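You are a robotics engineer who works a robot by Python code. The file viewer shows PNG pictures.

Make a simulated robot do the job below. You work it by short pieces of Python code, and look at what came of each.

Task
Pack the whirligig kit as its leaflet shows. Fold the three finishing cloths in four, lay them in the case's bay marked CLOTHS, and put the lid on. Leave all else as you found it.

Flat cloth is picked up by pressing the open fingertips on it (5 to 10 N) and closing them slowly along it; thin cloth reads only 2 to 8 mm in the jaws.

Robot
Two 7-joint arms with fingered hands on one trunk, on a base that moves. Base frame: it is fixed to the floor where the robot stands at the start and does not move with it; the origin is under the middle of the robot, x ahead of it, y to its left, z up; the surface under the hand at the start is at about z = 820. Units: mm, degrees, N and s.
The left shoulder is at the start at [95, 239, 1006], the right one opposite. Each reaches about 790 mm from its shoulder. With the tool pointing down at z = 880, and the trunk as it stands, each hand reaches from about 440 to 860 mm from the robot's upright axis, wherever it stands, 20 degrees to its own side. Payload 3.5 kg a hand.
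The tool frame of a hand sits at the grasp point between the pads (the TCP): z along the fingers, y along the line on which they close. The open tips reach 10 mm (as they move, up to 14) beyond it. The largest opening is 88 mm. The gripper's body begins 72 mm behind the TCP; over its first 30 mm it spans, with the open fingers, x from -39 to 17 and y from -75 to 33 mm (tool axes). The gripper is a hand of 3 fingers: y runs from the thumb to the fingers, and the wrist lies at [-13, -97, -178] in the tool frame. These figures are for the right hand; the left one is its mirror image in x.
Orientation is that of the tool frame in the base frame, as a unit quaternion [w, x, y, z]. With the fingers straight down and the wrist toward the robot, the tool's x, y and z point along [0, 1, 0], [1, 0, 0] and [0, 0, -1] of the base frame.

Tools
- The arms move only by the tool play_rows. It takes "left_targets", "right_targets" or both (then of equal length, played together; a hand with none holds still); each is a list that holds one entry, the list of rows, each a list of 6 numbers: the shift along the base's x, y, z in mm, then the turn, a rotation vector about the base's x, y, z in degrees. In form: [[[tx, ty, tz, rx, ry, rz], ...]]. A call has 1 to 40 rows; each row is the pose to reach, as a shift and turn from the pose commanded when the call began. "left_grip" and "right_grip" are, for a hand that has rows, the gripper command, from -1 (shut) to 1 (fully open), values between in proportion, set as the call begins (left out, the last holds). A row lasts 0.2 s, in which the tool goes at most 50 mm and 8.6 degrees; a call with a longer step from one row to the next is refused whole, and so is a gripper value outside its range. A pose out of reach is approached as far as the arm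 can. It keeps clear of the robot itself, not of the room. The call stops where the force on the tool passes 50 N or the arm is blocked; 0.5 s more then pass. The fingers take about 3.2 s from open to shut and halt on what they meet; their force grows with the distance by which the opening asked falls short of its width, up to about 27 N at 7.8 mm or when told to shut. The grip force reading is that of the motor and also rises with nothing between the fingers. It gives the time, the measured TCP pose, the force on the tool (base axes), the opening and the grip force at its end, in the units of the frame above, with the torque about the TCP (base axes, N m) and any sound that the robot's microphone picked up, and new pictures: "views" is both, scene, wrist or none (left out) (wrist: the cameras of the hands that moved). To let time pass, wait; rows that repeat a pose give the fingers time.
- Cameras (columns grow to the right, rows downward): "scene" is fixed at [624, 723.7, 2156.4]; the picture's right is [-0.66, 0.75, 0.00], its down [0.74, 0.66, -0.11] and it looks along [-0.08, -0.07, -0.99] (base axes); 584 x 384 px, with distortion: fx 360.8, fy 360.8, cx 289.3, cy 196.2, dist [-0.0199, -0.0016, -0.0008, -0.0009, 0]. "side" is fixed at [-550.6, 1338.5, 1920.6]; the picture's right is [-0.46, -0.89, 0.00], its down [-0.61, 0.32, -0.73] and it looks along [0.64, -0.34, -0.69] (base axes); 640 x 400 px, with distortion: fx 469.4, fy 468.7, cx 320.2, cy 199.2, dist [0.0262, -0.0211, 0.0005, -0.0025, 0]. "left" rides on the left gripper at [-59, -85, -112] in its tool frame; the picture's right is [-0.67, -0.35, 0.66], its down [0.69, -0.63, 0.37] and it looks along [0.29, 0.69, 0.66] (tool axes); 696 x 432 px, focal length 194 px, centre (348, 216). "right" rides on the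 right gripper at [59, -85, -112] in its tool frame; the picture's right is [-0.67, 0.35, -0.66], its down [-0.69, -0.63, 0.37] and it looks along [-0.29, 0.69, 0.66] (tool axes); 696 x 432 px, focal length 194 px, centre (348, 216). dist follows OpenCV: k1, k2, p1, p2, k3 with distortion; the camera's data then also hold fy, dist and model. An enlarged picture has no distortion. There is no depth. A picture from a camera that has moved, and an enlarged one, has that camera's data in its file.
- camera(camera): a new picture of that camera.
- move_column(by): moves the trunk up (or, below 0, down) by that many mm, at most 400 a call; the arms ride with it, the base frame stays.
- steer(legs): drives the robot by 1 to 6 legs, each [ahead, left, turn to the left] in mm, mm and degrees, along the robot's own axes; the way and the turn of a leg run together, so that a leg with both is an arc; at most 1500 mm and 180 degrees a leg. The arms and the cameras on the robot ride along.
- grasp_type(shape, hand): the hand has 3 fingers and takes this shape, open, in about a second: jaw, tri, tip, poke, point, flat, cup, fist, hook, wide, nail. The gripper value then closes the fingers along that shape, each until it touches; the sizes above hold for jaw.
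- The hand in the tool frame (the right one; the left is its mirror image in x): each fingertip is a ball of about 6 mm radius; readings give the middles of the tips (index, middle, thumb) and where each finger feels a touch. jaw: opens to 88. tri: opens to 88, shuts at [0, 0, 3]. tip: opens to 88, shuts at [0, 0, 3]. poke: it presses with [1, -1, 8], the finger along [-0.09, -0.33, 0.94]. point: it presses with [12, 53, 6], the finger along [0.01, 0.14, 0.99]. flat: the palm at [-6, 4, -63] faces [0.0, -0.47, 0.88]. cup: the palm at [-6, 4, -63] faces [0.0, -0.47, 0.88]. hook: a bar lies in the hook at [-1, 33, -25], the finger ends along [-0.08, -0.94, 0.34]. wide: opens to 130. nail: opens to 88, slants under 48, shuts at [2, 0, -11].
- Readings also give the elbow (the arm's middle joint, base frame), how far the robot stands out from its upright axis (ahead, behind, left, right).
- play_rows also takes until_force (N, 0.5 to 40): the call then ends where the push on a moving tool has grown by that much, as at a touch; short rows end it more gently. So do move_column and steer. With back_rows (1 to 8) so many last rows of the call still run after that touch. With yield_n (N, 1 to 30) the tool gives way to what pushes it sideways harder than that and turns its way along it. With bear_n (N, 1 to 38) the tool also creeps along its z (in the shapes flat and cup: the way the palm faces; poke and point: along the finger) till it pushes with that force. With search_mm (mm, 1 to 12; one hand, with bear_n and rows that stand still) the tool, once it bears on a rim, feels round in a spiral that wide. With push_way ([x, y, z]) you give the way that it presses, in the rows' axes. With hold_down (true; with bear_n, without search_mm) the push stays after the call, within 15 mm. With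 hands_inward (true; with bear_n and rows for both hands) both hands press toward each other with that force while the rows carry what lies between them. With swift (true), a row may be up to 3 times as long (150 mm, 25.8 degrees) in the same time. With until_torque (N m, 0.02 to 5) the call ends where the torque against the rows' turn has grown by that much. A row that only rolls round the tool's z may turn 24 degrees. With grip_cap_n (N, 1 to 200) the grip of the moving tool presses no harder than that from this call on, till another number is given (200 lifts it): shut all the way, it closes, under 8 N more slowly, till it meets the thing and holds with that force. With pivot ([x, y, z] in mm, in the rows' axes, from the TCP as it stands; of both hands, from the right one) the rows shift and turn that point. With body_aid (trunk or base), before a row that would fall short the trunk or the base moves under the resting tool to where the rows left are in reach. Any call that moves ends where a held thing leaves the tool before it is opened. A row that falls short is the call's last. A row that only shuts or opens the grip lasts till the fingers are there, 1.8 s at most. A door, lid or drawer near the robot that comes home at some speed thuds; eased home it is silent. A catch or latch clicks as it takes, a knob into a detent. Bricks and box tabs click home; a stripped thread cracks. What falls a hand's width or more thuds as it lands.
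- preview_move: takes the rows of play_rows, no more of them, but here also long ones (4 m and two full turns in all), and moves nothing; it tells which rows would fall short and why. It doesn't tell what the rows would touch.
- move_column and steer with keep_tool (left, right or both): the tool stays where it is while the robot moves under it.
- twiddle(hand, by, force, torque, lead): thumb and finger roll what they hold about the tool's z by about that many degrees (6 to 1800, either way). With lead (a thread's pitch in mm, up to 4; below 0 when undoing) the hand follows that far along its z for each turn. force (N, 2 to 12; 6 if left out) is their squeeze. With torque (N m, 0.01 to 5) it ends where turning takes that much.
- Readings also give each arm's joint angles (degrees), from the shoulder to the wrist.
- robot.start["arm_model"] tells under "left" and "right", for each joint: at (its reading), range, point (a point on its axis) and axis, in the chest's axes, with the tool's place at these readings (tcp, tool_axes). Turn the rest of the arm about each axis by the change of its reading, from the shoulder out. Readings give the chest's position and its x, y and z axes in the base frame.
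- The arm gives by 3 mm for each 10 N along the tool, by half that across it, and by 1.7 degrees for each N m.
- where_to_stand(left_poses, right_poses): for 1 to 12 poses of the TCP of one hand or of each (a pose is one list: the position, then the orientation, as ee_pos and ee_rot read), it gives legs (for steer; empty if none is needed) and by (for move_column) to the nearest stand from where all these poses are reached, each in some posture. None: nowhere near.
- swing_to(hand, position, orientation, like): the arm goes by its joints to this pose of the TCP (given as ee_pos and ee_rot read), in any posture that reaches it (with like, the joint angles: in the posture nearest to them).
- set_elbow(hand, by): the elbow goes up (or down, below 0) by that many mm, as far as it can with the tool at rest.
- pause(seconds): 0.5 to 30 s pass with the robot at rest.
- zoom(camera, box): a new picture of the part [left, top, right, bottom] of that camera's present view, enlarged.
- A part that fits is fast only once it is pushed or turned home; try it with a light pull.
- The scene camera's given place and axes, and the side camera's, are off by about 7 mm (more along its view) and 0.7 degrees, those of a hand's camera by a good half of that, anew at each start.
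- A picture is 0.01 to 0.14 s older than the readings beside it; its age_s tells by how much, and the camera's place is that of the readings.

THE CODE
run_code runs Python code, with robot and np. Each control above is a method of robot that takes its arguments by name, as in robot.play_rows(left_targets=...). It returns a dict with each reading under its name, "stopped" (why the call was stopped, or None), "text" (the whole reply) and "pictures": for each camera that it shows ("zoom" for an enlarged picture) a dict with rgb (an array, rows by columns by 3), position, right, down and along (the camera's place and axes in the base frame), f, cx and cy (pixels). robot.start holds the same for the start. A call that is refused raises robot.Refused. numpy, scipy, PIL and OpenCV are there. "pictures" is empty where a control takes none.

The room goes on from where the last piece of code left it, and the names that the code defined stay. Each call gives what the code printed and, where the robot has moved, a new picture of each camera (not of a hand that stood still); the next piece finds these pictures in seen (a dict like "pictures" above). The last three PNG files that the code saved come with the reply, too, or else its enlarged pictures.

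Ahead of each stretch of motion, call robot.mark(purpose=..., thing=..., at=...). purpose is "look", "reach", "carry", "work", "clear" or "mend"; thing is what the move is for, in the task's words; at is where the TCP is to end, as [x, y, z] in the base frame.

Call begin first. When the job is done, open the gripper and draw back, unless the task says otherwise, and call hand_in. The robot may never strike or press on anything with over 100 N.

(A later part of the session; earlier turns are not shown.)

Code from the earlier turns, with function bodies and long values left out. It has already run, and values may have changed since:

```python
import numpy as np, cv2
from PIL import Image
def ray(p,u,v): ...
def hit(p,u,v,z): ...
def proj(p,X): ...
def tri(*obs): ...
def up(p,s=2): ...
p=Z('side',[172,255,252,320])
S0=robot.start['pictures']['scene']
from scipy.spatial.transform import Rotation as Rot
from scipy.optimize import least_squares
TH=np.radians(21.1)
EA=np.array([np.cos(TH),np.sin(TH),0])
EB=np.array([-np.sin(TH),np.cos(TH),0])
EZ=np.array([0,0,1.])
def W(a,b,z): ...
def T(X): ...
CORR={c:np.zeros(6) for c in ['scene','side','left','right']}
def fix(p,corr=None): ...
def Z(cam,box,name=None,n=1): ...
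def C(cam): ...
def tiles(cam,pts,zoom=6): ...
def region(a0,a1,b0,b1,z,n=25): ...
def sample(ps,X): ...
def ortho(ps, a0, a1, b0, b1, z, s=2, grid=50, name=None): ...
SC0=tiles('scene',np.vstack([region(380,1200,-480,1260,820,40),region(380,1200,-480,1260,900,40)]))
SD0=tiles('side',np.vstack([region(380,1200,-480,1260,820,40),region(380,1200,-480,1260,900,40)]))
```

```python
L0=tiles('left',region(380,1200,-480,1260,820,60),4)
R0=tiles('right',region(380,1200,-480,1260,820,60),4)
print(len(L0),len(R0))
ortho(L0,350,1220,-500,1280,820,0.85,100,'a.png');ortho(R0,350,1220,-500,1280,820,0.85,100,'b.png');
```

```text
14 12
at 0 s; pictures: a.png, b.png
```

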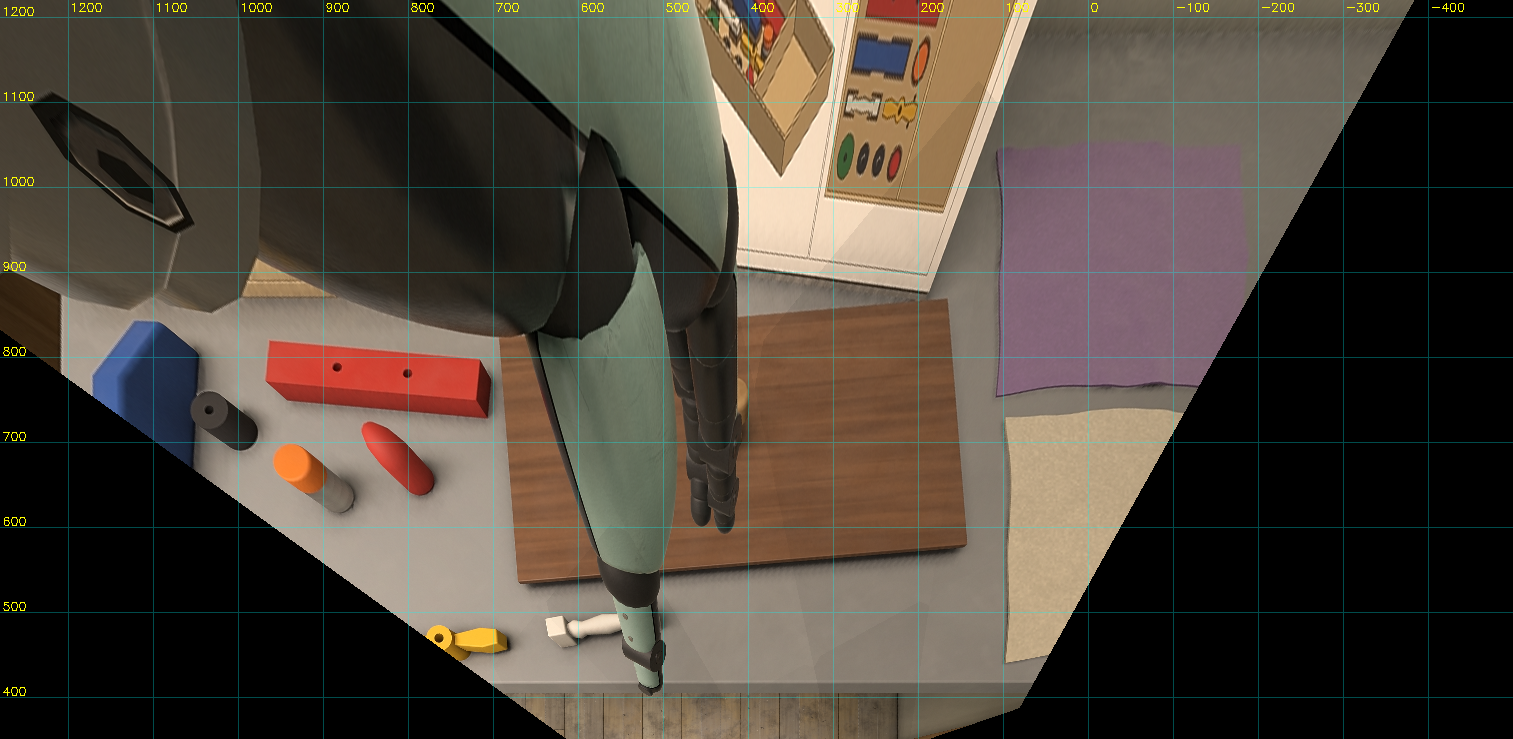

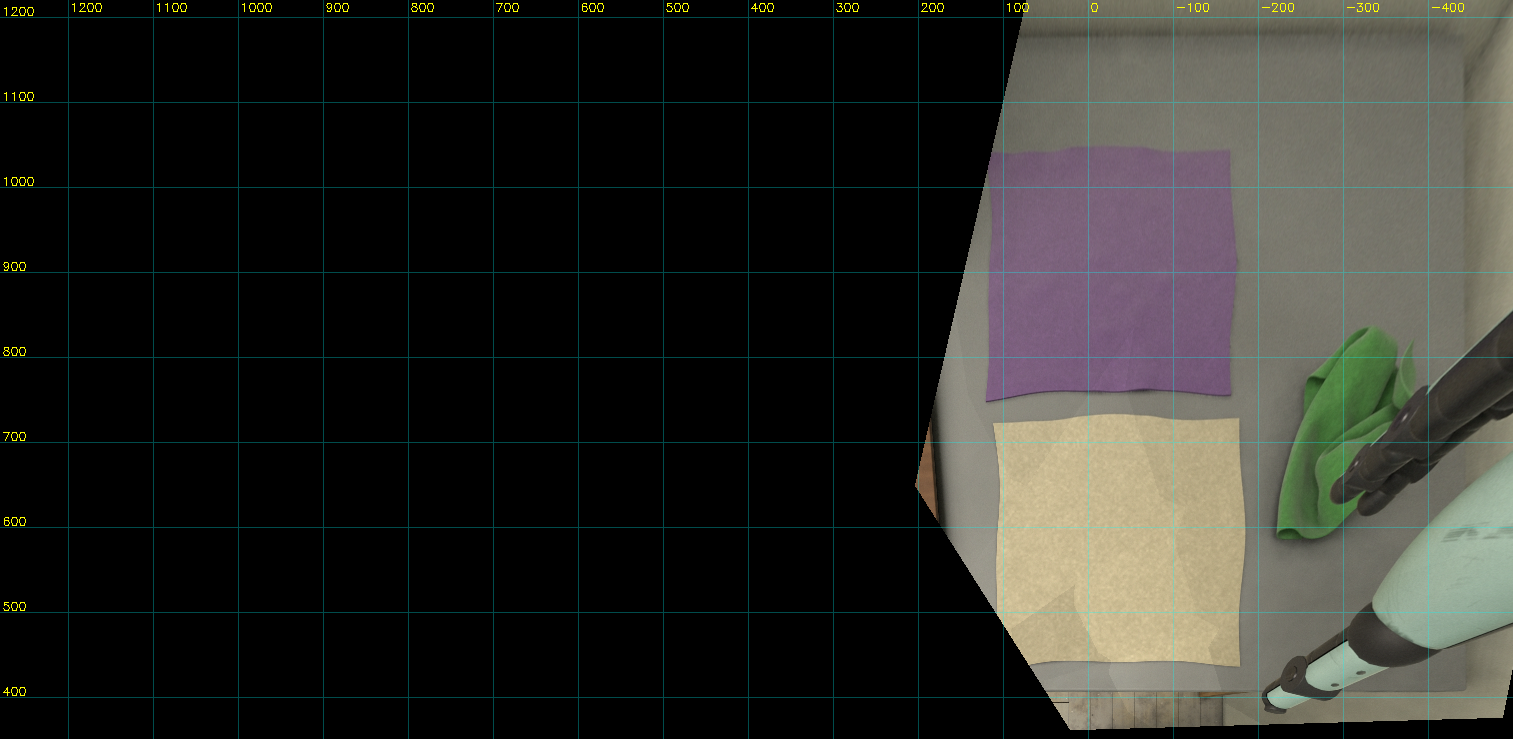

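```python
BASE={}
for c in CORR: BASE[c]=dict(robot.start['pictures'][c]); BASE[c]['cam']=c
def pin(p):
    q={k:p[k] for k in ['position','right','down','along','cam']}; q.update(f=1000.,cx=0.,cy=0.); return q
PIN={c:pin(BASE[c]) for c in BASE}
OBS=[]  # (name, pinhole cam, uv, sigma px)
def addobs(name,p,X,sig=1.0,corr=None):
    q=pin(p); OBS.append((name,q,proj(fix(q,corr),X),sig))
raw={'bNL':dict(scene=(993,675),left=(1005,662)),
'bFL':dict(scene=(993,435),side=(1019,404),left=(1005,418),right=(993,424)),
'bFR':dict(scene=(1232,432),side=(1265,397),right=(1239,419)),
'bNR':dict(scene=(1232,671),side=(1262,645),right=(1240,666)),
'pNL':dict(scene=(985,412),side=(1010,381),left=(996,397),right=(986,402)),
'pNR':dict(scene=(1224,409),side=(1257,374),right=(1231,396)),
'pFR':dict(scene=(1224,169),side=(1260,125),right=(1231,150)),
'lFR':dict(scene=(930,335),side=(963,295),left=(947,299)),
'lNR':dict(scene=(948,568),side=(978,537),left=(966,545)),
'lNL':dict(scene=(519,600),side=(538,574),left=(519,581)),
'lFL':dict(scene=(503,366),side=(520,334)),
'hL':dict(scene=(347.5,394.5),side=(362.5,364.5),left=(337,367.5)),
'hR':dict(scene=(415,401.5),side=(432,370.5),left=(407.5,373.5)),
'w1':dict(scene=(229,439),side=(243.5,410),left=(209,410)),
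'w2':dict(scene=(124.5,571.5),side=(137.5,547.5)),
'gw':dict(scene=(233.5,622),side=(251.5,596)),
'prop':dict(scene=(450,660.5),side=(473.5,632.5),left=(439,637.5)),
'leafR':dict(scene=(917,316),side=(944,280),left=(929,291)),
'leafL':dict(scene=(565,262),side=(582,229)),
'cNL':dict(scene=(48,299),side=(90,232)),
'cNR':dict(scene=(495,305),side=(553,232))}
for n,d in raw.items():
    for c,(x,y) in d.items(): addobs(n,BASE[c],W(1220-y/.85,1280-x/.85,820.),1.0)
SAMEZ=[['bNL','bFL','bFR','bNR','pNL','pNR','pFR'],['lFR','lNR','lNL','lFL'],['hL','hR'],['w1','w2'],['cNL','cNR']]
KNOWN={}
def BA(verbose=True):
    names=sorted(set(o[0] for o in OBS)); cams=list(CORR)
    X0=[]
    for n in names:
        ob=[(fix(q),*uv) for m,q,uv,s in OBS if m==n]
        X0.append(KNOWN[n][0] if n in KNOWN else (tri(*ob)[0] if len(ob)>1 else hit(*ob[0],830)))
    x0=np.concatenate([CORR[c] for c in cams]+X0)
    def res(x):
        cs={c:x[6*i:6*i+6] for i,c in enumerate(cams)}; P=dict(zip(names,x[24:].reshape(-1,3))); r=[]
        for m,q,uv,s in OBS: r+=list((proj(fix(q,cs[q['cam']]),P[m])-uv)/s)
        for c in cams:
            k=1 if c in('scene','side') else .55
            r+=list(cs[c]/(k*np.array([.5,.5,.5,5,5,8])))
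        for g in SAMEZ:
            z=np.array([P[n][2] for n in g if n in P]); r+=list((z-z.mean())/.3)
        for n,(X,s) in KNOWN.items():
            if n in P: r+=list((P[n]-X)/s)
        return np.array(r)
    o=least_squares(res,x0,loss='soft_l1'); x=o.x
    for i,c in enumerate(cams): CORR[c]=x[6*i:6*i+6]
    P=dict(zip(names,x[24:].reshape(-1,3)))
    if verbose:
        for c in cams: print(c,np.round(CORR[c],2).tolist())
        r=res(x)
        for n in names: print(n,T(P[n]),[(q['cam'],round(float(np.hypot(*r[2*i:2*i+2])*s),1)) for i,(m,q,uv,s) in enumerate(OBS) if m==n])
    return P
P=BA()
```

```text
scene [-0.2, -0.23, -0.3, -1.66, -1.41, -7.46]
side [-0.58, 0.42, -0.07, -0.29, -1.96, 11.93]
left [-0.07, 0.06, 0.11, -0.03, 2.8, -4.66]
right [0.11, -0.06, 0.02, 0.01, -0.44, 4.74]
bFL [715.7 106.1 824.8] [('scene', 0.2), ('side', 0.2), ('left', 0.7), ('right', 0.3)]
bFR [ 721.7 -175.7  824.6] [('scene', 0.7), ('side', 0.2), ('right', 0.2)]
bNL [434.1 104.9 824.5] [('scene', 0.7), ('left', 0.1)]
bNR [ 438.7 -177.1  824.5] [('scene', 0.4), ('side', 0.3), ('right', 0.1)]
cNL [ 868.9 1186.6  883.3] [('scene', 0.2), ('side', 0.3)]
cNR [864.9 683.3 883.3] [('scene', 0.2), ('side', 0.3)]
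gw [494.8 992.8 839.6] [('scene', 0.1), ('side', 0.1)]
hL [759.5 864.1 833.9] [('scene', 0.3), ('side', 0.3), ('left', 0.2)]
hR [752.2 784.9 833.9] [('scene', 0.1), ('side', 0.2), ('left', 0.0)]
lFL [794.2 682.9 832.9] [('scene', 0.3), ('side', 0.4)]
lFR [833.7 182.  833. ] [('scene', 0.4), ('side', 0.6), ('left', 0.4)]
lNL [521.1 661.5 832.9] [('scene', 0.6), ('side', 0.4), ('left', 0.2)]
lNR [560.1 160.2 832.9] [('scene', 0.3), ('side', 0.2), ('left', 0.1)]
leafL [916.3 610.9 828.7] [('scene', 0.4), ('side', 0.5)]
leafR [855.4 196.7 827.9] [('scene', 0.1), ('side', 0.3), ('left', 0.0)]
pFR [1031.1 -166.3  824.5] [('scene', 0.4), ('side', 0.1), ('right', 0.2)]
pNL [742.  114.7 824.2] [('scene', 0.7), ('side', 0.5), ('left', 0.8), ('right', 0.4)]
pNR [ 748.2 -166.6  824.5] [('scene', 0.2), ('side', 0.1), ('right', 0.1)]
prop [452.  740.6 841.2] [('scene', 0.1), ('side', 0.6), ('left', 0.1)]
w1 [ 707.2 1000.9  836.8] [('scene', 0.2), ('side', 0.2), ('left', 0.1)]
w2 [ 552.2 1121.6  836.8] [('scene', 0.1), ('side', 0.1)]
at 0 s; pictures: none, as the robot has not moved
```

```python
ST=robot.start
def Rq(q): return Rot.from_quat([q[1],q[2],q[3],q[0]])
def tips(r,h): return np.array(r[h+'_ee_pos'])+Rq(r[h+'_ee_rot']).apply(np.array(r[h+'_fingertips']))
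def patch(cam,X,zoom=6,n=1,p0=None):
    p=p0 or C(cam); H,Wd=p['rgb'].shape[:2]; u,v=proj(fix(p),X); w=Wd/zoom; h=H/zoom
    u=np.clip(u-w/2,0,Wd-w); v=np.clip(v-h/2,0,H-h)
    return Z(cam,[u,v,u+w,v+h],n=n)
def crop(p,X,half=60,s=4,balls=(),pts=(),polys=()):
    q=fix(p); u,v=proj(q,X); u0=int(round(u))-half; v0=int(round(v))-half
    M=np.array([[s,0,-u0*s],[0,s,-v0*s]],float)
    im=cv2.warpAffine(p['rgb'],M,(2*half*s,2*half*s),flags=cv2.INTER_CUBIC)
    tp=lambda B:(proj(q,B)-[u0,v0])*s
    for B,r in balls:
        d=(np.array(B)-q['position'])@q['along']; c=tp(B)
        cv2.circle(im,tuple((c*16).astype(int)),int(r*q['f']/d*s*16),(255,0,0),1,cv2.LINE_AA,4)
    for B in pts:
        c=tp(B); cv2.drawMarker(im,tuple(np.round(c).astype(int)),(255,0,255),cv2.MARKER_CROSS,9,1)
    for Pl in polys:
        cv2.polylines(im,[(tp(np.array(Pl))*16).astype(np.int32)],True,(0,255,0),1,cv2.LINE_AA,4)
    return im
def save(name,im): Image.fromarray(im).save(name)
ims=[]
for cam in ['scene','side']:
    row=[]
    for h in ['left','right']:
        t=tips(ST,h); p=patch(cam,t.mean(0),n=3)
        row.append(crop(p,t.mean(0),130,3,balls=[(b,6) for b in t]))
    ims.append(np.hstack(row))
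save('a.png',ims[0]);save('b.png',ims[1])
row=[]
for h in ['left','right']:
    t=tips(ST,h); p=patch(h,t.mean(0),zoom=2)
    row.append(crop(p,t.mean(0),190,2,balls=[(b,6) for b in t]))
save('c.png',np.hstack(row))
```

```text
at 0 s; pictures: a.png, b.png, c.png
```

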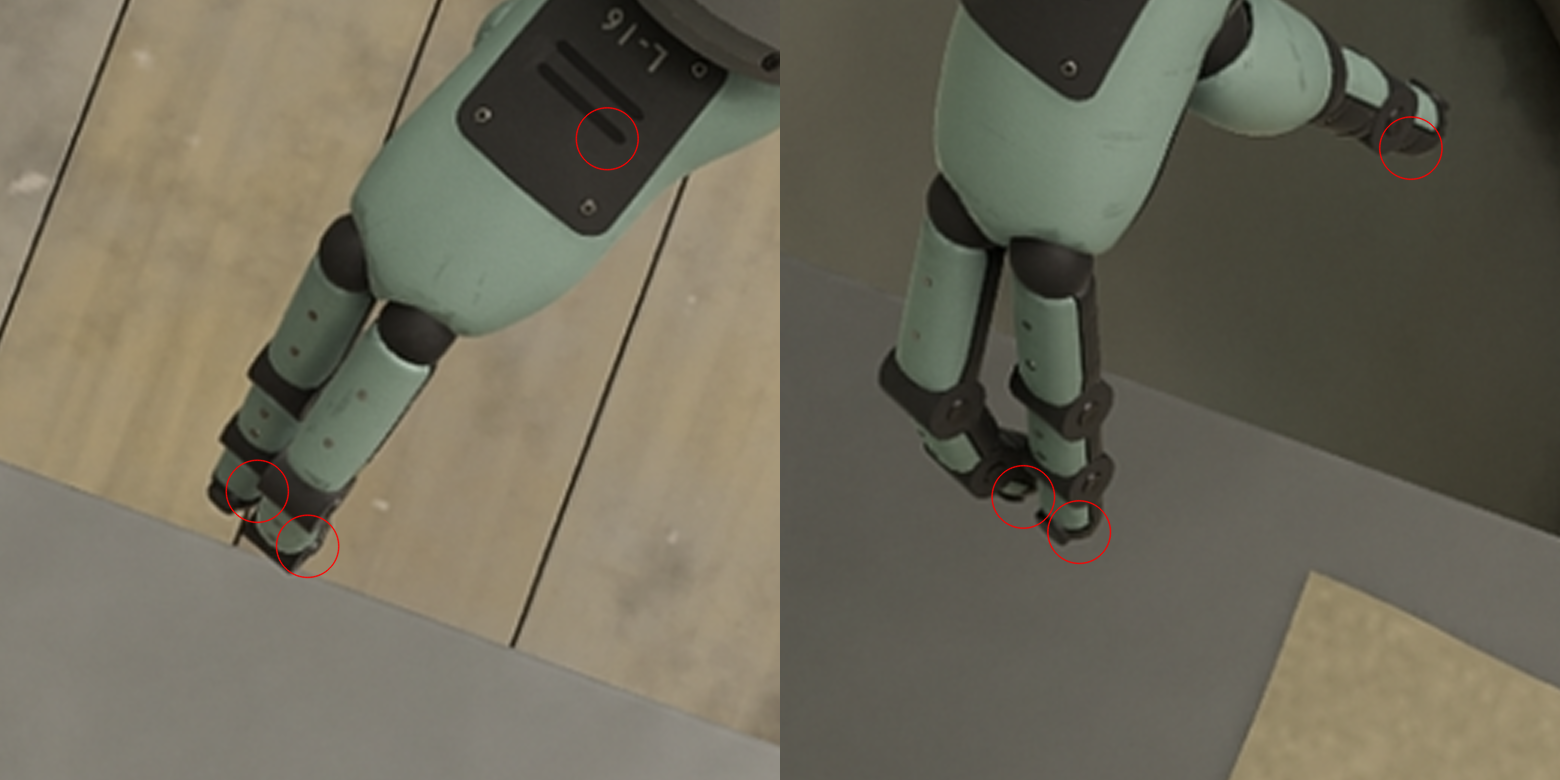

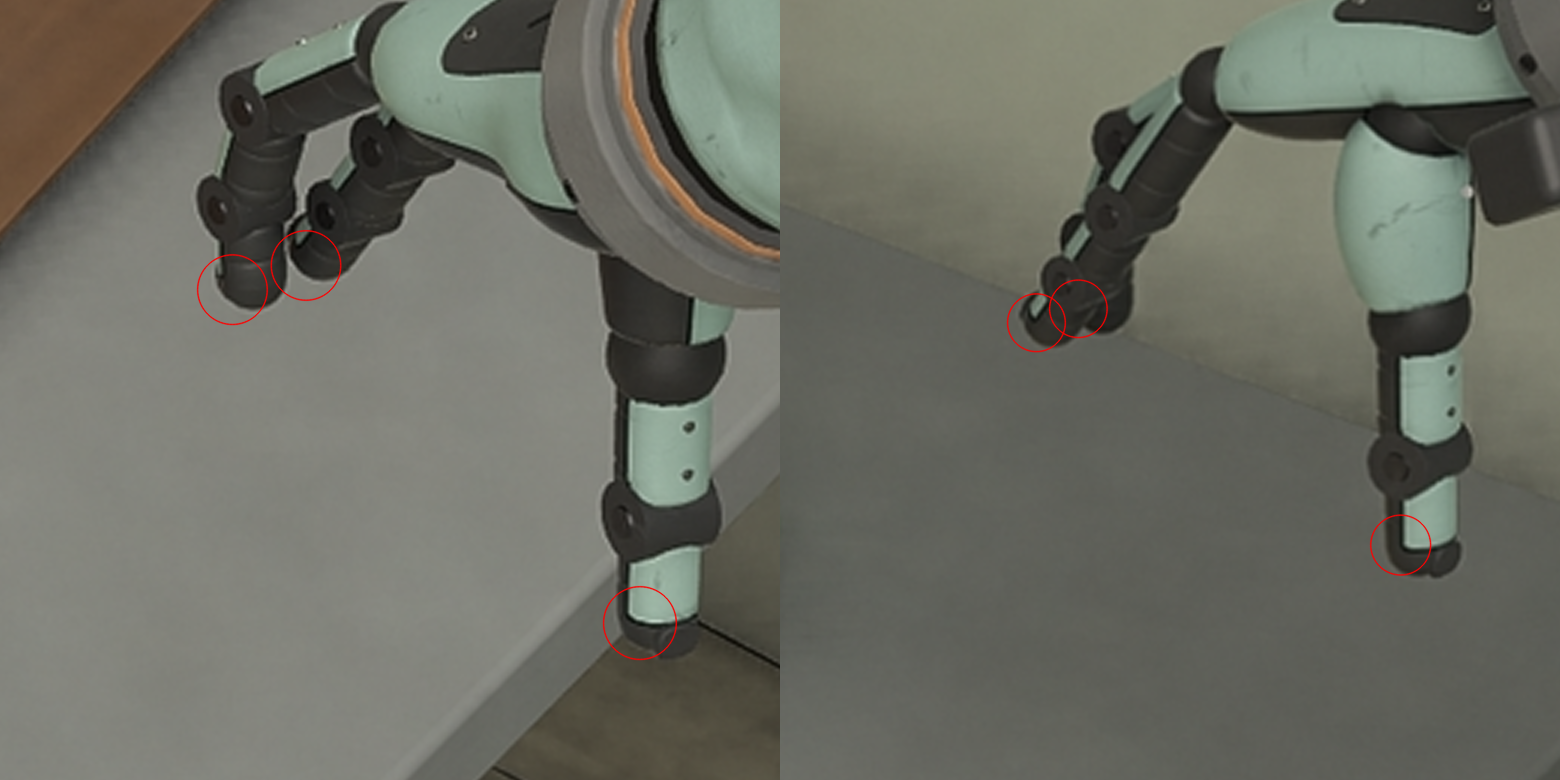

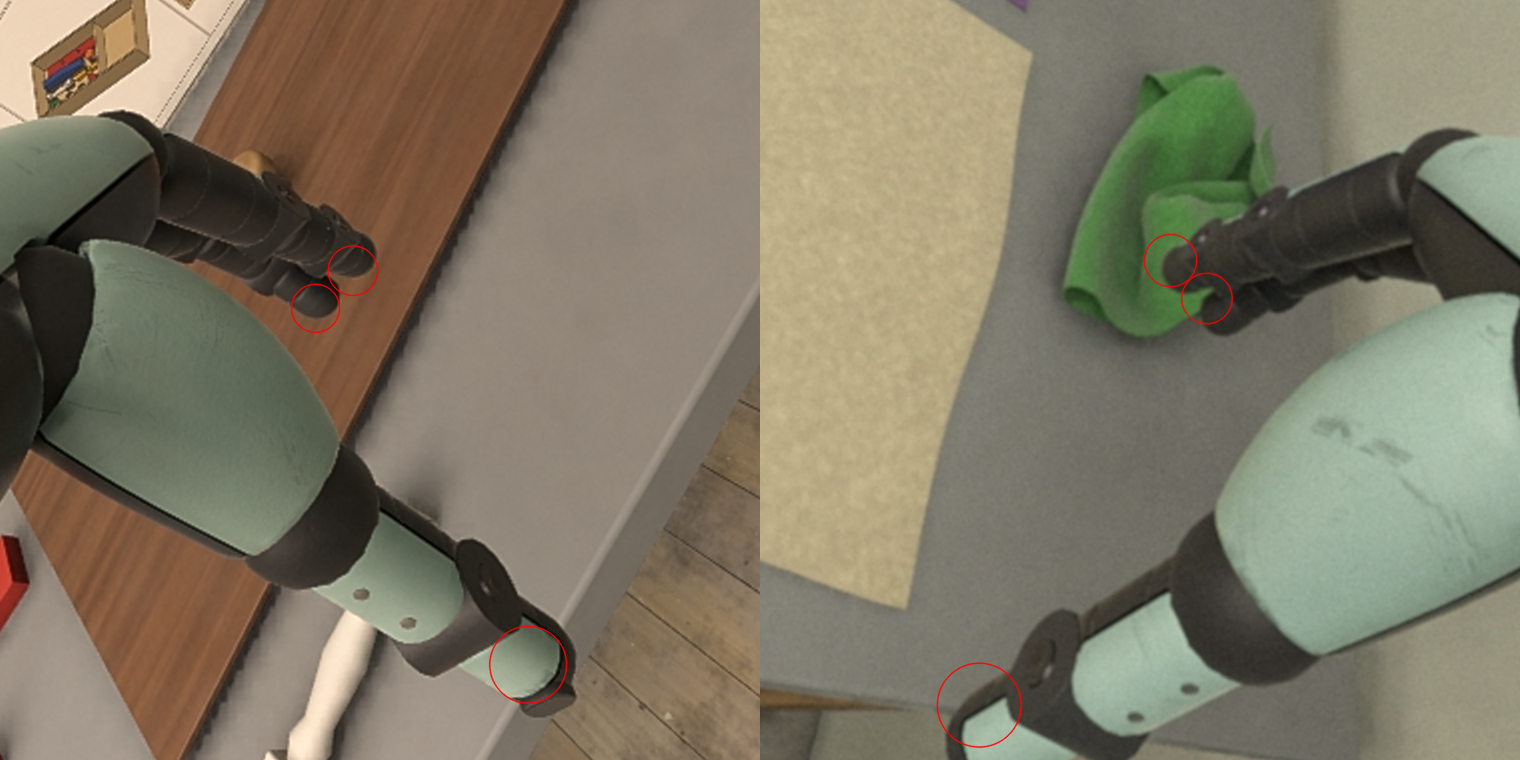

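```python
def addoff(name,cam,X,off,fs,sig):
    q=PIN[cam]; uv=proj(fix(q),X)+np.array(off)*1000/fs; OBS.append((name,q,uv,sig)); KNOWN[name]=(np.array(X),0.8)
tl,tr=tips(ST,'left'),tips(ST,'right')
for nm,cam,X,off,fs,sg in [('tl1','side',tl[1],(20,-14),469.4*18,.8),('tl0','side',tl[0],(16,-17),469.4*18,.8),('tl2','side',tl[2],(15,-9),469.4*18,1),
  ('tr0','side',tr[0],(16,-6),469.4*18,.8),('tr1','side',tr[1],(26,-4),469.4*18,.8),('tr2','side',tr[2],(19,0),469.4*18,1),
  ('tl0','left',tl[0],(-2,-19),194.4*4,3),('tl1','left',tl[1],(-1,-15),194.4*4,3),('tr0','right',tr[0],(18,7),194.4*4,3),('tr1','right',tr[1],(19,11),194.4*4,3),
  ('tl1','scene',tl[1],(-15,-11),360.8*18,2),('tr0','scene',tr[0],(-7,-20),360.8*18,2),('tr2','scene',tr[2],(2,-23),360.8*18,2)]:
    addoff(nm,cam,X,off,fs,sg)
P=BA()
p=Z('side',[400,0,640,400]);save('a.png',up(p))
p=Z('scene',[130,0,420,150]);save('b.png',up(p))
```

```text
scene [-0.29, -0.16, -0.45, -0.49, -0.3, -8.01]
side [-0.71, 0.34, -0.28, -2.09, -1.65, 6.92]
left [-0.14, -0.01, 0.01, 0.26, 6.32, -2.37]
right [0.25, -0.08, -0.02, -3.7, -1.98, 7.56]
bFL [718.4 108.9 821.3] [('scene', 0.1), ('side', 0.3), ('left', 0.7), ('right', 0.3)]
bFR [ 725.  -173.2  821.1] [('scene', 0.7), ('side', 0.4), ('right', 0.1)]
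bNL [435.8 107.2 821. ] [('scene', 0.5), ('left', 0.1)]
bNR [ 441.8 -175.   821. ] [('scene', 0.4), ('side', 0.5), ('right', 0.1)]
cNL [ 869.  1193.5  880. ] [('scene', 0.2), ('side', 0.2)]
cNR [866.5 688.2 880. ] [('scene', 0.3), ('side', 0.5)]
gw [494.3 997.5 836.7] [('scene', 0.1), ('side', 0.1)]
hL [760.2 869.3 830.4] [('scene', 0.3), ('side', 0.2), ('left', 0.2)]
hR [753.1 789.8 830.5] [('scene', 0.1), ('side', 0.2), ('left', 0.0)]
lFL [795.5 687.6 829.5] [('scene', 0.4), ('side', 0.5)]
lFR [836.5 185.4 829.6] [('scene', 0.5), ('side', 0.5), ('left', 0.4)]
lNL [521.6 665.4 829.5] [('scene', 0.4), ('side', 0.2), ('left', 0.1)]
lNR [562.1 162.9 829.5] [('scene', 0.5), ('side', 0.2), ('left', 0.3)]
leafL [918.3 615.7 824.8] [('scene', 0.3), ('side', 0.4)]
leafR [858.2 200.2 824.5] [('scene', 0.0), ('side', 0.1), ('left', 0.0)]
pFR [1035.3 -163.1  821. ] [('scene', 0.4), ('side', 0.2), ('right', 0.2)]
pNL [744.8 117.6 820.7] [('scene', 0.7), ('side', 0.6), ('left', 0.7), ('right', 0.4)]
pNR [ 751.6 -163.9  821. ] [('scene', 0.2), ('side', 0.3), ('right', 0.1)]
prop [452.  744.3 837.9] [('scene', 0.1), ('side', 0.4), ('left', 0.1)]
tl0 [441.  436.9 947.7] [('side', 0.1), ('left', 1.4)]
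tl1 [447.2 449.9 946.5] [('side', 0.3), ('left', 0.4), ('scene', 0.9)]
tl2 [351.2 476.7 948.5] [('side', 0.5)]
tr0 [ 495.4 -146.   986. ] [('side', 0.4), ('right', 0.7), ('scene', 0.5)]
tr1 [ 491.6 -160.   984.4] [('side', 0.4), ('right', 0.9)]
tr2 [ 401.5 -115.6  986.3] [('side', 0.4), ('scene', 1.2)]
w1 [ 707.4 1006.4  833.3] [('scene', 0.1), ('side', 0.1), ('left', 0.0)]
w2 [ 551.5 1127.1  833.3] [('scene', 0.1), ('side', 0.1)]
at 0 s; pictures: a.png, b.png
```

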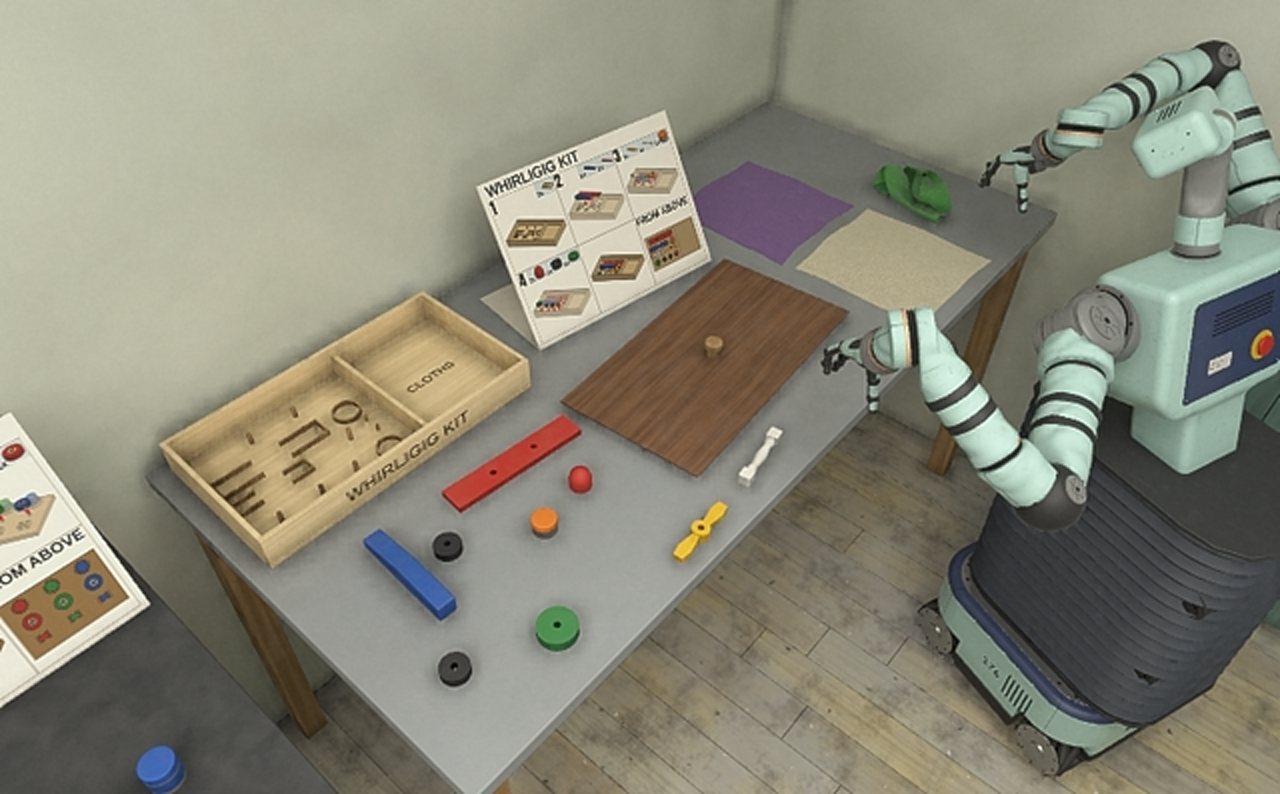

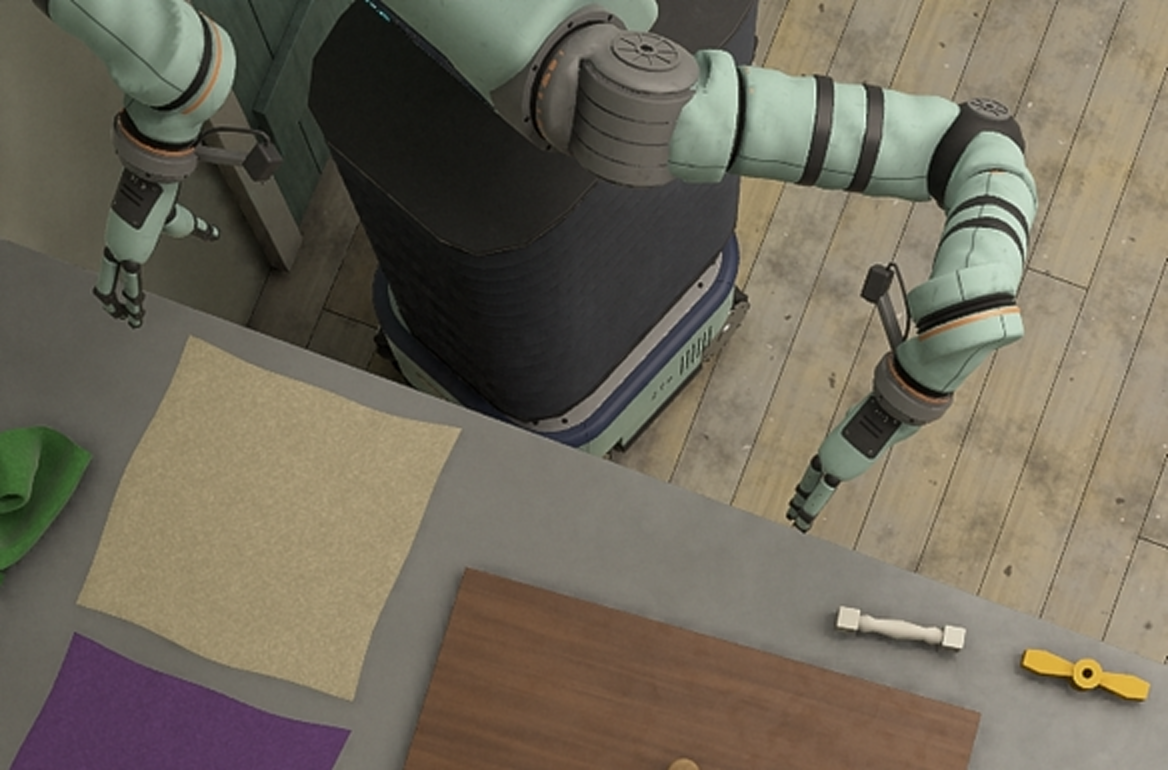

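```python
q=fix(p)
for z in [600,650,700,750]:
    print(z,[hit(q,u/2,v/2,z)[:2] for u,v in [(475,255),(535,243),(585,195),(335,150),(308,100),(312,60)]])
for z in [200,250,300]:
    print(z,[hit(q,u/2,v/2,z)[:2] for u,v in [(560,440),(600,425),(738,262),(375,300),(400,350)]])
def Rdown(yaw,tilt=0):
    # yaw: direction of tool y (thumb->fingers) in the TABLE frame, deg; tilt about tool x (fingers lean away from the wrist)
    R0=Rot.from_matrix(np.array([[0,1,0],[1,0,0],[0,0,-1.]]).T)
    return Rot.from_euler('z',yaw+np.degrees(TH),degrees=True)*Rot.from_euler('y',-tilt,degrees=True)*R0
def quat(R): x,y,z,w=R.as_quat(); return [w,x,y,z]
def pose(a,b,z,yaw,tilt=0): return [float(v) for v in list(W(a,b,z))+quat(Rdown(yaw,tilt))]
for kw in [dict(left_poses=[pose(1094,1035,850,0),pose(1094,1035,920,0)]),dict(right_poses=[pose(1094,1035,850,0),pose(1094,1035,920,0)]),
           dict(left_poses=[pose(1094,1035,850,0),pose(756,830,830,0),pose(452,744,830,0)])]:
    r=robot.where_to_stand(**kw); print(r['text'])
```

```text
600 [array([164.6,  52.8]), array([108.4,  94. ]), array([27.7, 97.8]), array([ 178.9, -152.4]), array([ 155.3, -217.2]), array([ 116.5, -247.4])]
650 [array([179.3,  74.2]), array([124.9, 114.1]), array([ 46.8, 117.8]), array([ 193.1, -124.4]), array([ 170.3, -187.2]), array([ 132.8, -216.4])]
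700 [array([194. ,  95.6]), array([141.4, 134.2]), array([ 65.9, 137.8]), array([207.4, -96.4]), array([ 185.3, -157.1]), array([ 149. , -185.4])]
750 [array([208.7, 117.1]), array([157.9, 154.3]), array([ 85. , 157.8]), array([221.6, -68.4]), array([ 200.3, -127. ]), array([ 165.3, -154.3])]
200 [array([167.9, 155.3]), array([114.1, 182.6]), array([-196.1,  168. ]), array([ 191.4, -179.4]), array([ 221.9, -102.4])]
250 [array([179.6, 169.8]), array([127.1, 196.4]), array([-175.2,  182.1]), array([ 202.4, -156.4]), array([232.1, -81.4])]
300 [array([191.2, 184.3]), array([140.1, 210.2]), array([-154.3,  196.3]), array([ 213.4, -133.5]), array([242.4, -60.4])]
legs: [[-75.0, 900.0, 0.0], [0.0, 0.0, -30.0]]
by: 100.0
legs: [[-75.0, 900.0, 0.0], [0.0, 0.0, 90.0]]
by: 100.0
legs: [[-150.0, 1050.0, 0.0], [0.0, 0.0, -30.0]]
by: 100.0
at 0 s; pictures: scene, side
```

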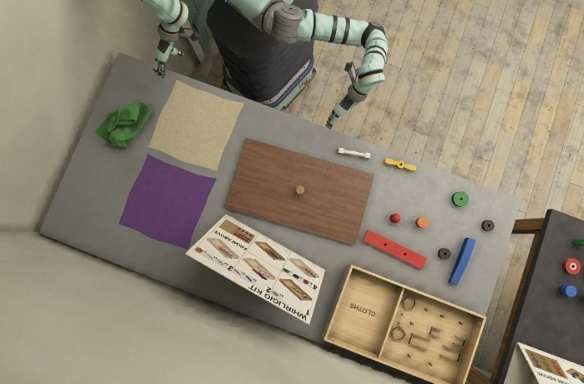

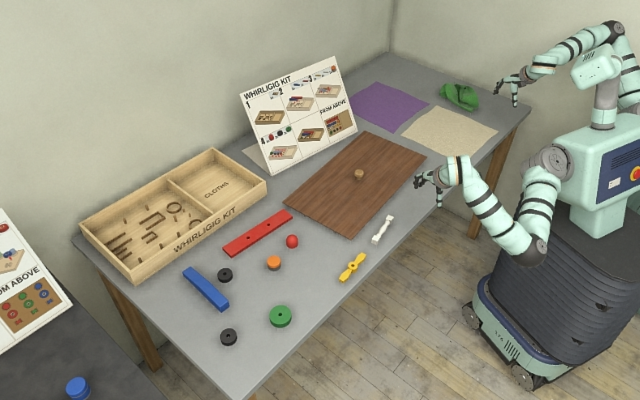

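```python
AM=robot.start['arm_model']
def rodr(ax,t):
    K=np.array([[0,-ax[2],ax[1]],[ax[2],0,-ax[0]],[-ax[1],ax[0],0]]); return np.eye(3)+np.sin(t)*K+(1-np.cos(t))*K@K
_AM={h:dict(at=np.array(m['at']),pt=np.array(m['point']),ax=np.array(m['axis'])/np.linalg.norm(m['axis'],axis=1)[:,None],tcp=np.array(m['tcp']),
      R=Rot.from_matrix(np.array(m['tool_axes']).T).as_matrix(),rng=np.array(m['range'])) for h,m in AM.items()}
def fk(h,q):
    m=_AM[h]; R=np.eye(3); t=np.zeros(3); pts=[]; axs=[]
    for i in range(7):
        pts.append(R@m['pt'][i]+t); axs.append(R@m['ax'][i])
        Ri=rodr(m['ax'][i],np.radians(q[i]-m['at'][i])); t=t+R@(m['pt'][i]-Ri@m['pt'][i]); R=R@Ri
    return R@m['tcp']+t,R@m['R'],np.array(pts),np.array(axs)
def ik(h,pos,R,q0,it=60,margin=4,pull=0.0):
    m=_AM[h]; q=np.array(q0,float); lo=m['rng'][:,0]+margin; hi=m['rng'][:,1]-margin
    for k in range(it):
        p,Rc,pts,axs=fk(h,q)
        e=np.concatenate([(pos-p)/200,Rot.from_matrix(R@Rc.T).as_rotvec()])
        if np.linalg.norm(e)<1e-3: break
        J=np.vstack([np.cross(axs,p-pts).T/200,axs.T]); act=np.ones(7,bool)
        for _ in range(3):
            Ja=J*act; dq=Ja.T@np.linalg.solve(Ja@Ja.T+1e-3*np.eye(6),e)
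            bad=((q<=lo)&(dq<0))|((q>=hi)&(dq>0))
            if not (bad&act).any(): break
            act&=~bad
        dq=np.degrees(dq); dq*=min(1,15/max(1e-9,np.abs(dq).max())); q=np.clip(q+dq,lo,hi)
    return q,np.linalg.norm(e[:3])*200,np.degrees(np.linalg.norm(e[3:]))
CH_P=np.array([70,3.7,1008.7]); CH_R=np.array(ST['chest axes']).T
def chest_at(a,b,hd,dz=0):
    Rz=Rot.from_euler('z',hd+np.degrees(TH),degrees=True).as_matrix()
    return W(a,b,dz)+Rz@CH_P, Rz@CH_R
def ikw(h,ch,X,R,q0,**k):
    cp,cR=ch; q,e1,e2=ik(h,cR.T@(X-cp),cR.T@R.as_matrix(),q0,**k)
    pts=fk(h,q)[2]@cR.T+cp
    return q,e1,e2,pts
for h in ['left','right']:
    q=_AM[h]['at'].copy(); best=0
    for e in range(2,40,2):
        q[3]=e; pts=fk(h,q)[2]; best=max(best,np.linalg.norm(pts[5]-pts[1]))
    print(h,best)
print(robot.preview_move(left_targets=[[[600,-280,-70,0,0,0]]])['text'])
print(robot.preview_move(left_targets=[[[660,-280,-70,0,0,0]]])['text'])
SC0=tiles('scene',np.vstack([region(400,1170,450,1230,820,40),region(850,1170,650,1230,890,40)]))
SD0=tiles('side',np.vstack([region(400,1170,450,1230,820,40),region(850,1170,650,1230,890,40)]))
ortho(SC0,850,1160,860,1230,826,4,20,'a.png');ortho(SD0,850,1160,860,1230,826,4,20,'b.png');
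```

```text
left 589.8187957774934
right 589.7725836802597
every row is in reach
left fingertips at the last pose, as now bent (base frame): [[853.0, 285.0, 879.0], [854.0, 299.0, 878.0], [754.0, 290.0, 880.0]]
left hand would fall short: row 1 (row 1: the arm is stretched; short by 60.0 mm and 0.0 degrees; no clear posture reaches the last pose from here; it does with the base 100.0 mm ahead and 0.0 to the left; with body_aid the robot looks for a place from which the rows are in reach)
left fingertips at the last pose, as now bent (base frame): [[913.0, 285.0, 879.0], [914.0, 299.0, 878.0], [814.0, 290.0, 880.0]]
at 0 s; pictures: scene, side, a.png, b.png
```

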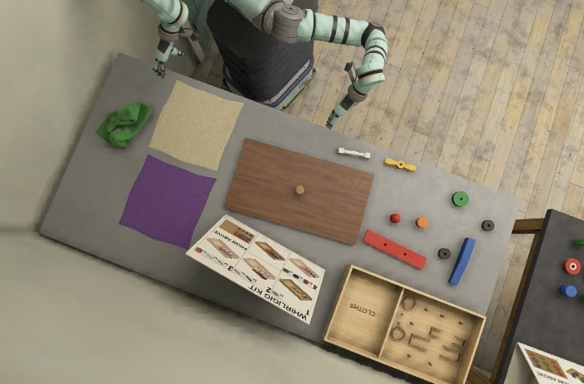

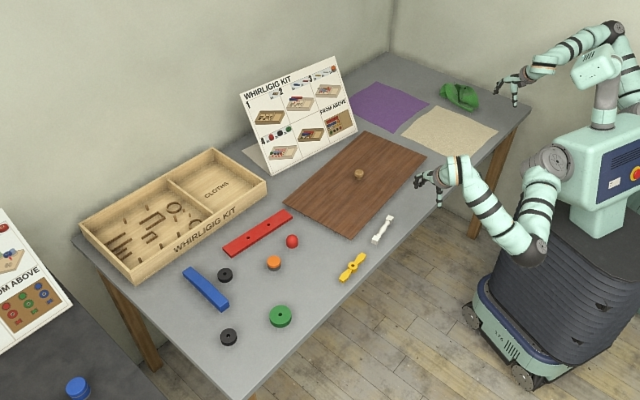

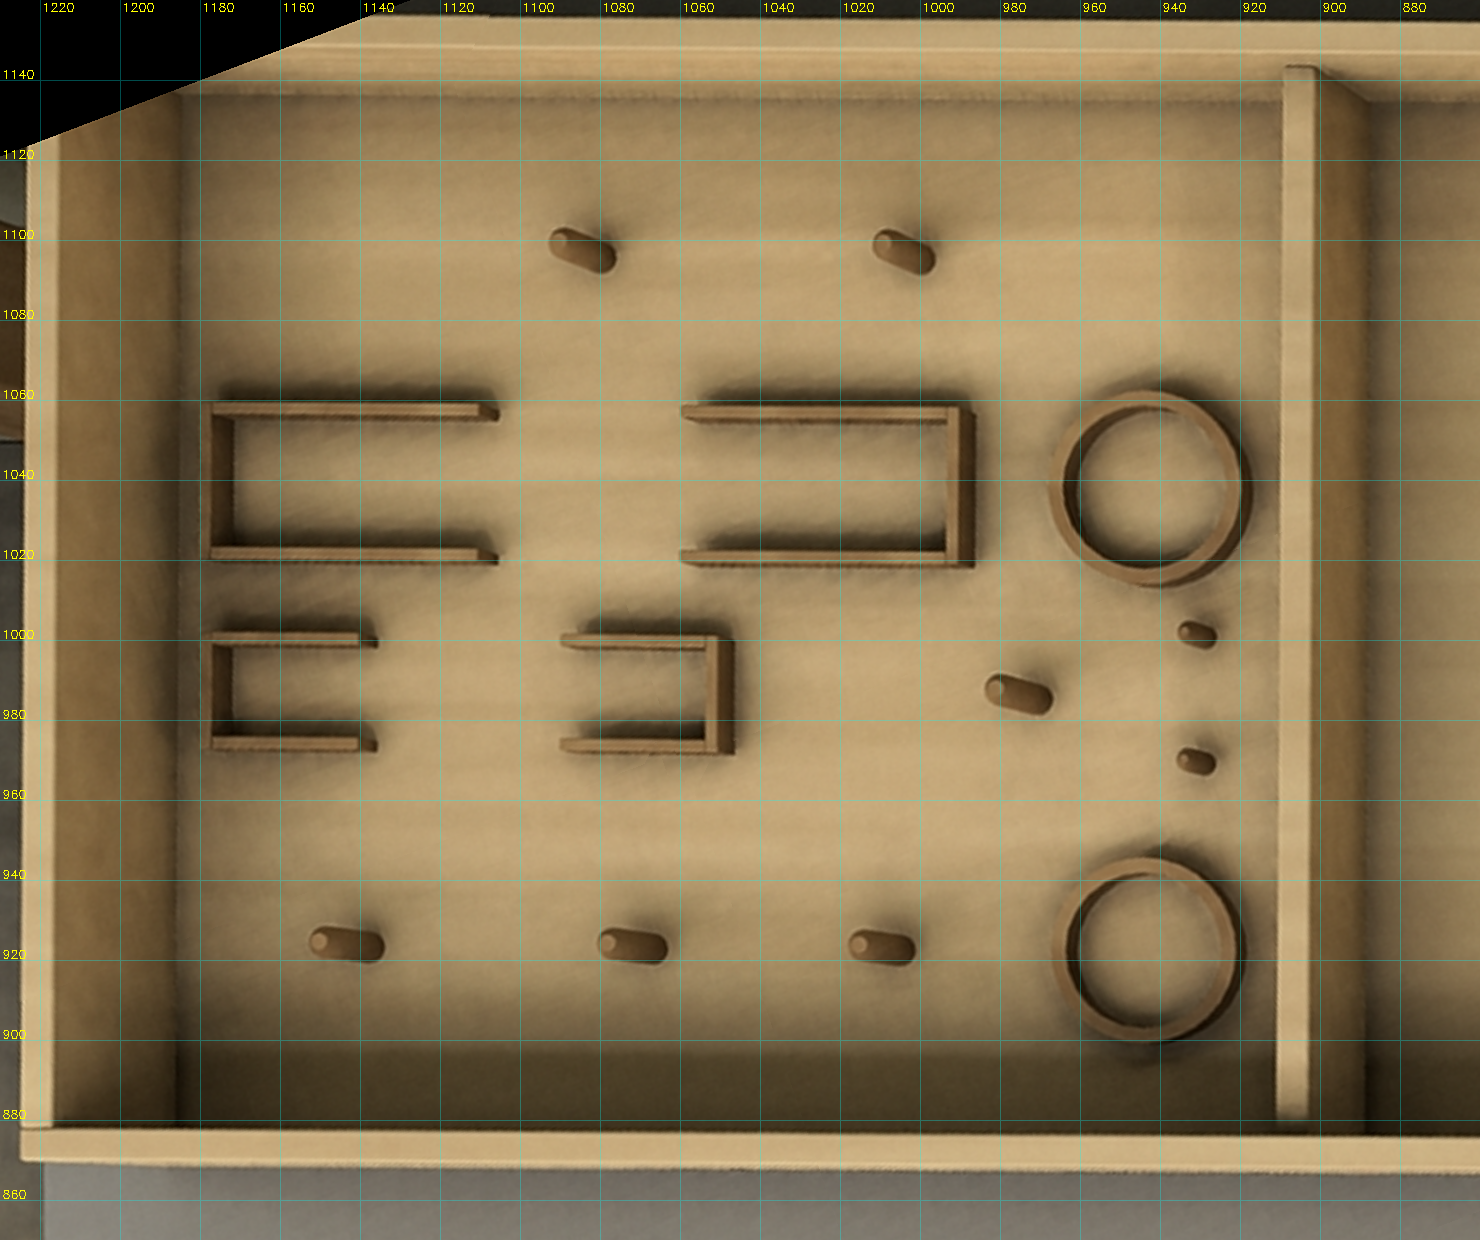

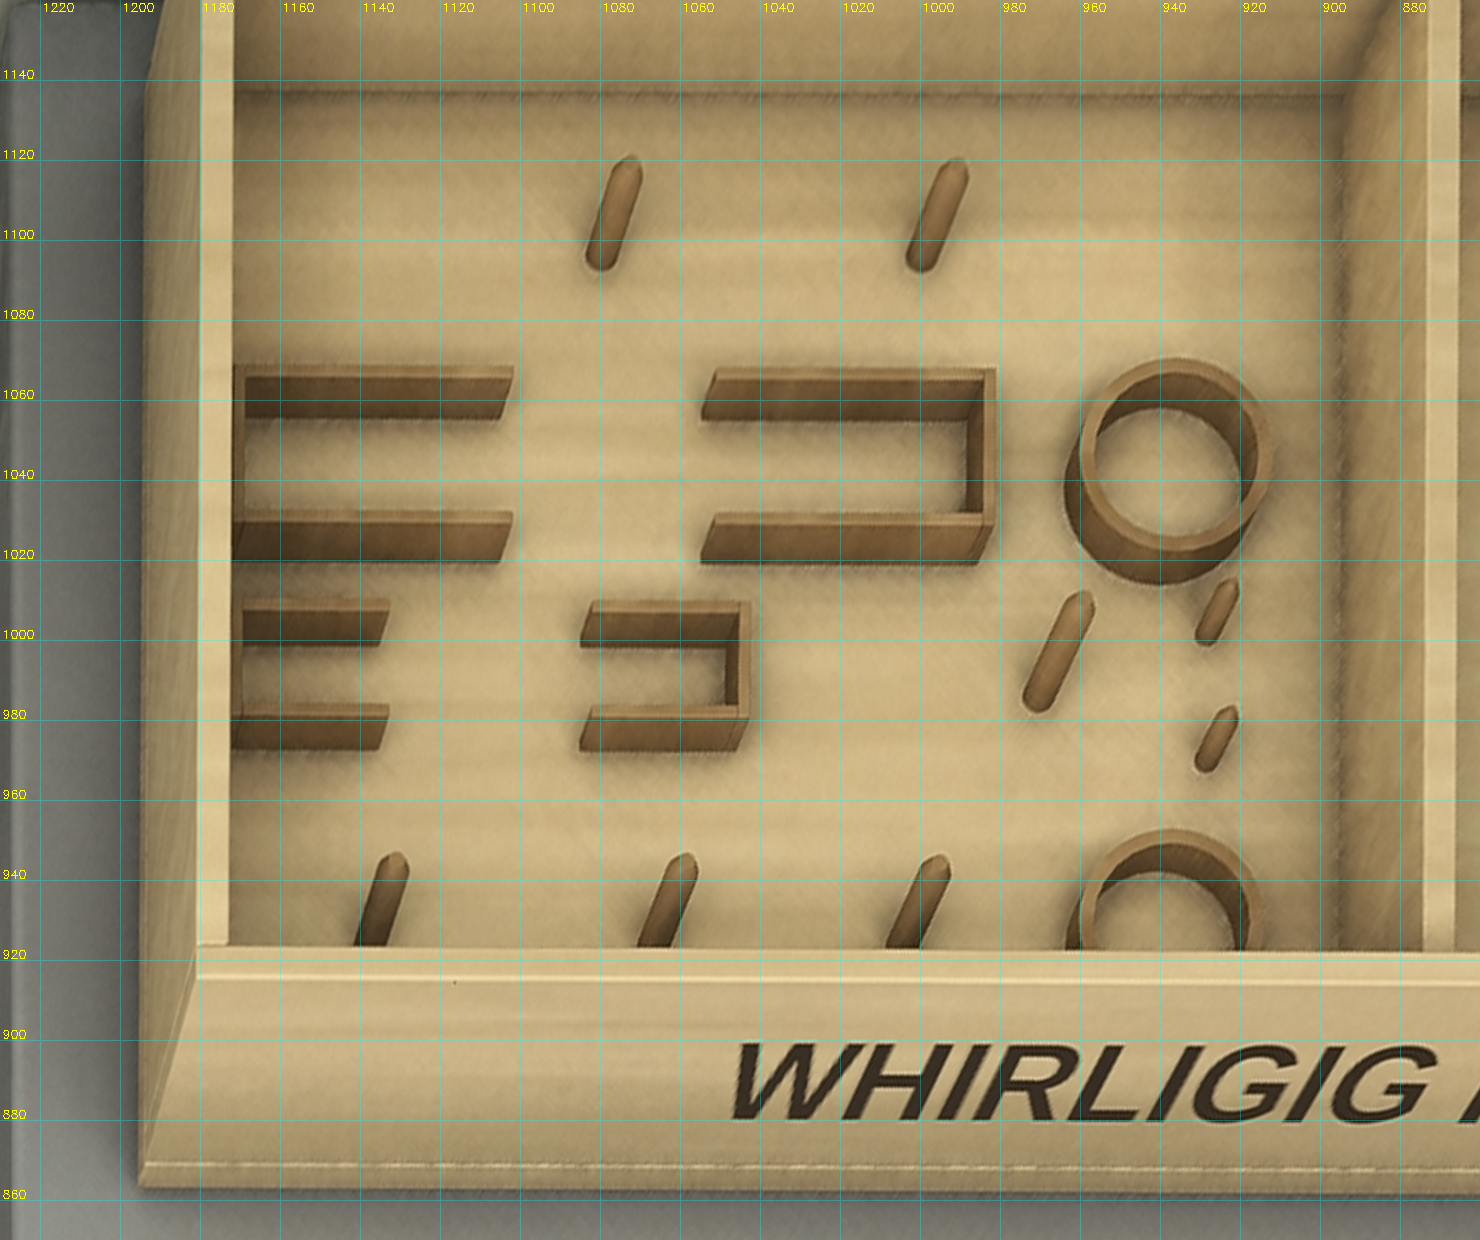

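```python
def oobs(name,ps,x,y,a1,b1,z,s,sig=.4):
    addobs(name,ps[0],W(a1-y/s,b1-x/s,float(z)),sig)
for n,(s_,d_) in dict(pegBL=((558.5,240.5),(630.5,163)),pegBR=((882.5,242),(957.5,165.5)),pegP=((994.5,688.5),(1083,599)),pegG=((318.5,941.5),(396.5,861)),
    peg1=((607.5,943),(686,861.5)),peg2=((858.5,944),(938.5,863.5)),crB1=((959,562),(995,525)),crB2=((959,407),(996,369)),crS1=((718,753),(750,717)),crS2=((718,635),(751,602)),
    ringJ=((1145,487),(1177,454)),baseBL=((601,258),(601.5,255.5)),baseBR=((921,260),(921.5,257)),baseP=((1037.5,699),(1038.5,697)),pinA=((1185,633),(1231,585)),pinB=((1184,760),(1231,711)),
    cNL2=((21,1161),(197,979))).items():
    oobs(n,SC0,*s_,1160,1230,826,4); oobs(n,SD0,*d_,1160,1230,826,4)
for n in ['pegBL','pegBR','pegP','pegG','peg1','peg2','crB1','crB2','crS1','crS2','ringJ','baseBL','baseBR','baseP','pinA','pinB','cNL2']:
    X,e=tri(*[(fix(q),*uv) for m,q,uv,s in OBS if m==n]); print(n,T(X),e)
ortho(SC0,590,860,680,1140,819,3,20,'a.png');ortho(SD0,590,860,680,1140,819,3,20,'b.png');
a=ortho(SC0,410,590,480,1180,819,2.2,20);b=ortho(SD0,410,590,480,1180,819,2.2,20);save('c.png',np.vstack([a,b]))
```

```text
pegBL [1095.7 1079.9  848.2] [0.2, 0.2]
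pegBR [1095.2 1000.   848.4] [0.1, 0.1]
pegP [985.1 970.9 852.4] [0.1, 0.1]
pegG [ 923.2 1137.8  850.2] [0.1, 0.1]
peg1 [ 922.9 1066.9  850.2] [0.2, 0.2]
peg2 [ 922.6 1005.2  850.1] [0.1, 0.1]
crB1 [1018.1  985.9  837. ] [0.1, 0.1]
crB2 [1056.5  985.7  837.2] [0.0, 0.0]
crS1 [ 971.  1046.1  836.3] [0.3, 0.3]
crS2 [1000. 1046.  836.] [0.0, 0.0]
ringJ [1036.9  940.2  835.7] [0.1, 0.1]
baseBL [1095.5 1079.7  826.4] [0.2, 0.2]
baseBR [1095.1  999.7  826.5] [0.2, 0.2]
baseP [985.3 970.5 826.4] [0.1, 0.1]
pinA [1000.2  928.8  840. ] [0.2, 0.2]
pinB [968.8 929.  840.3] [0.2, 0.2]
cNL2 [ 868.7 1193.7  879.8] [0.1, 0.1]
at 0 s; pictures: a.png, b.png, c.png
```

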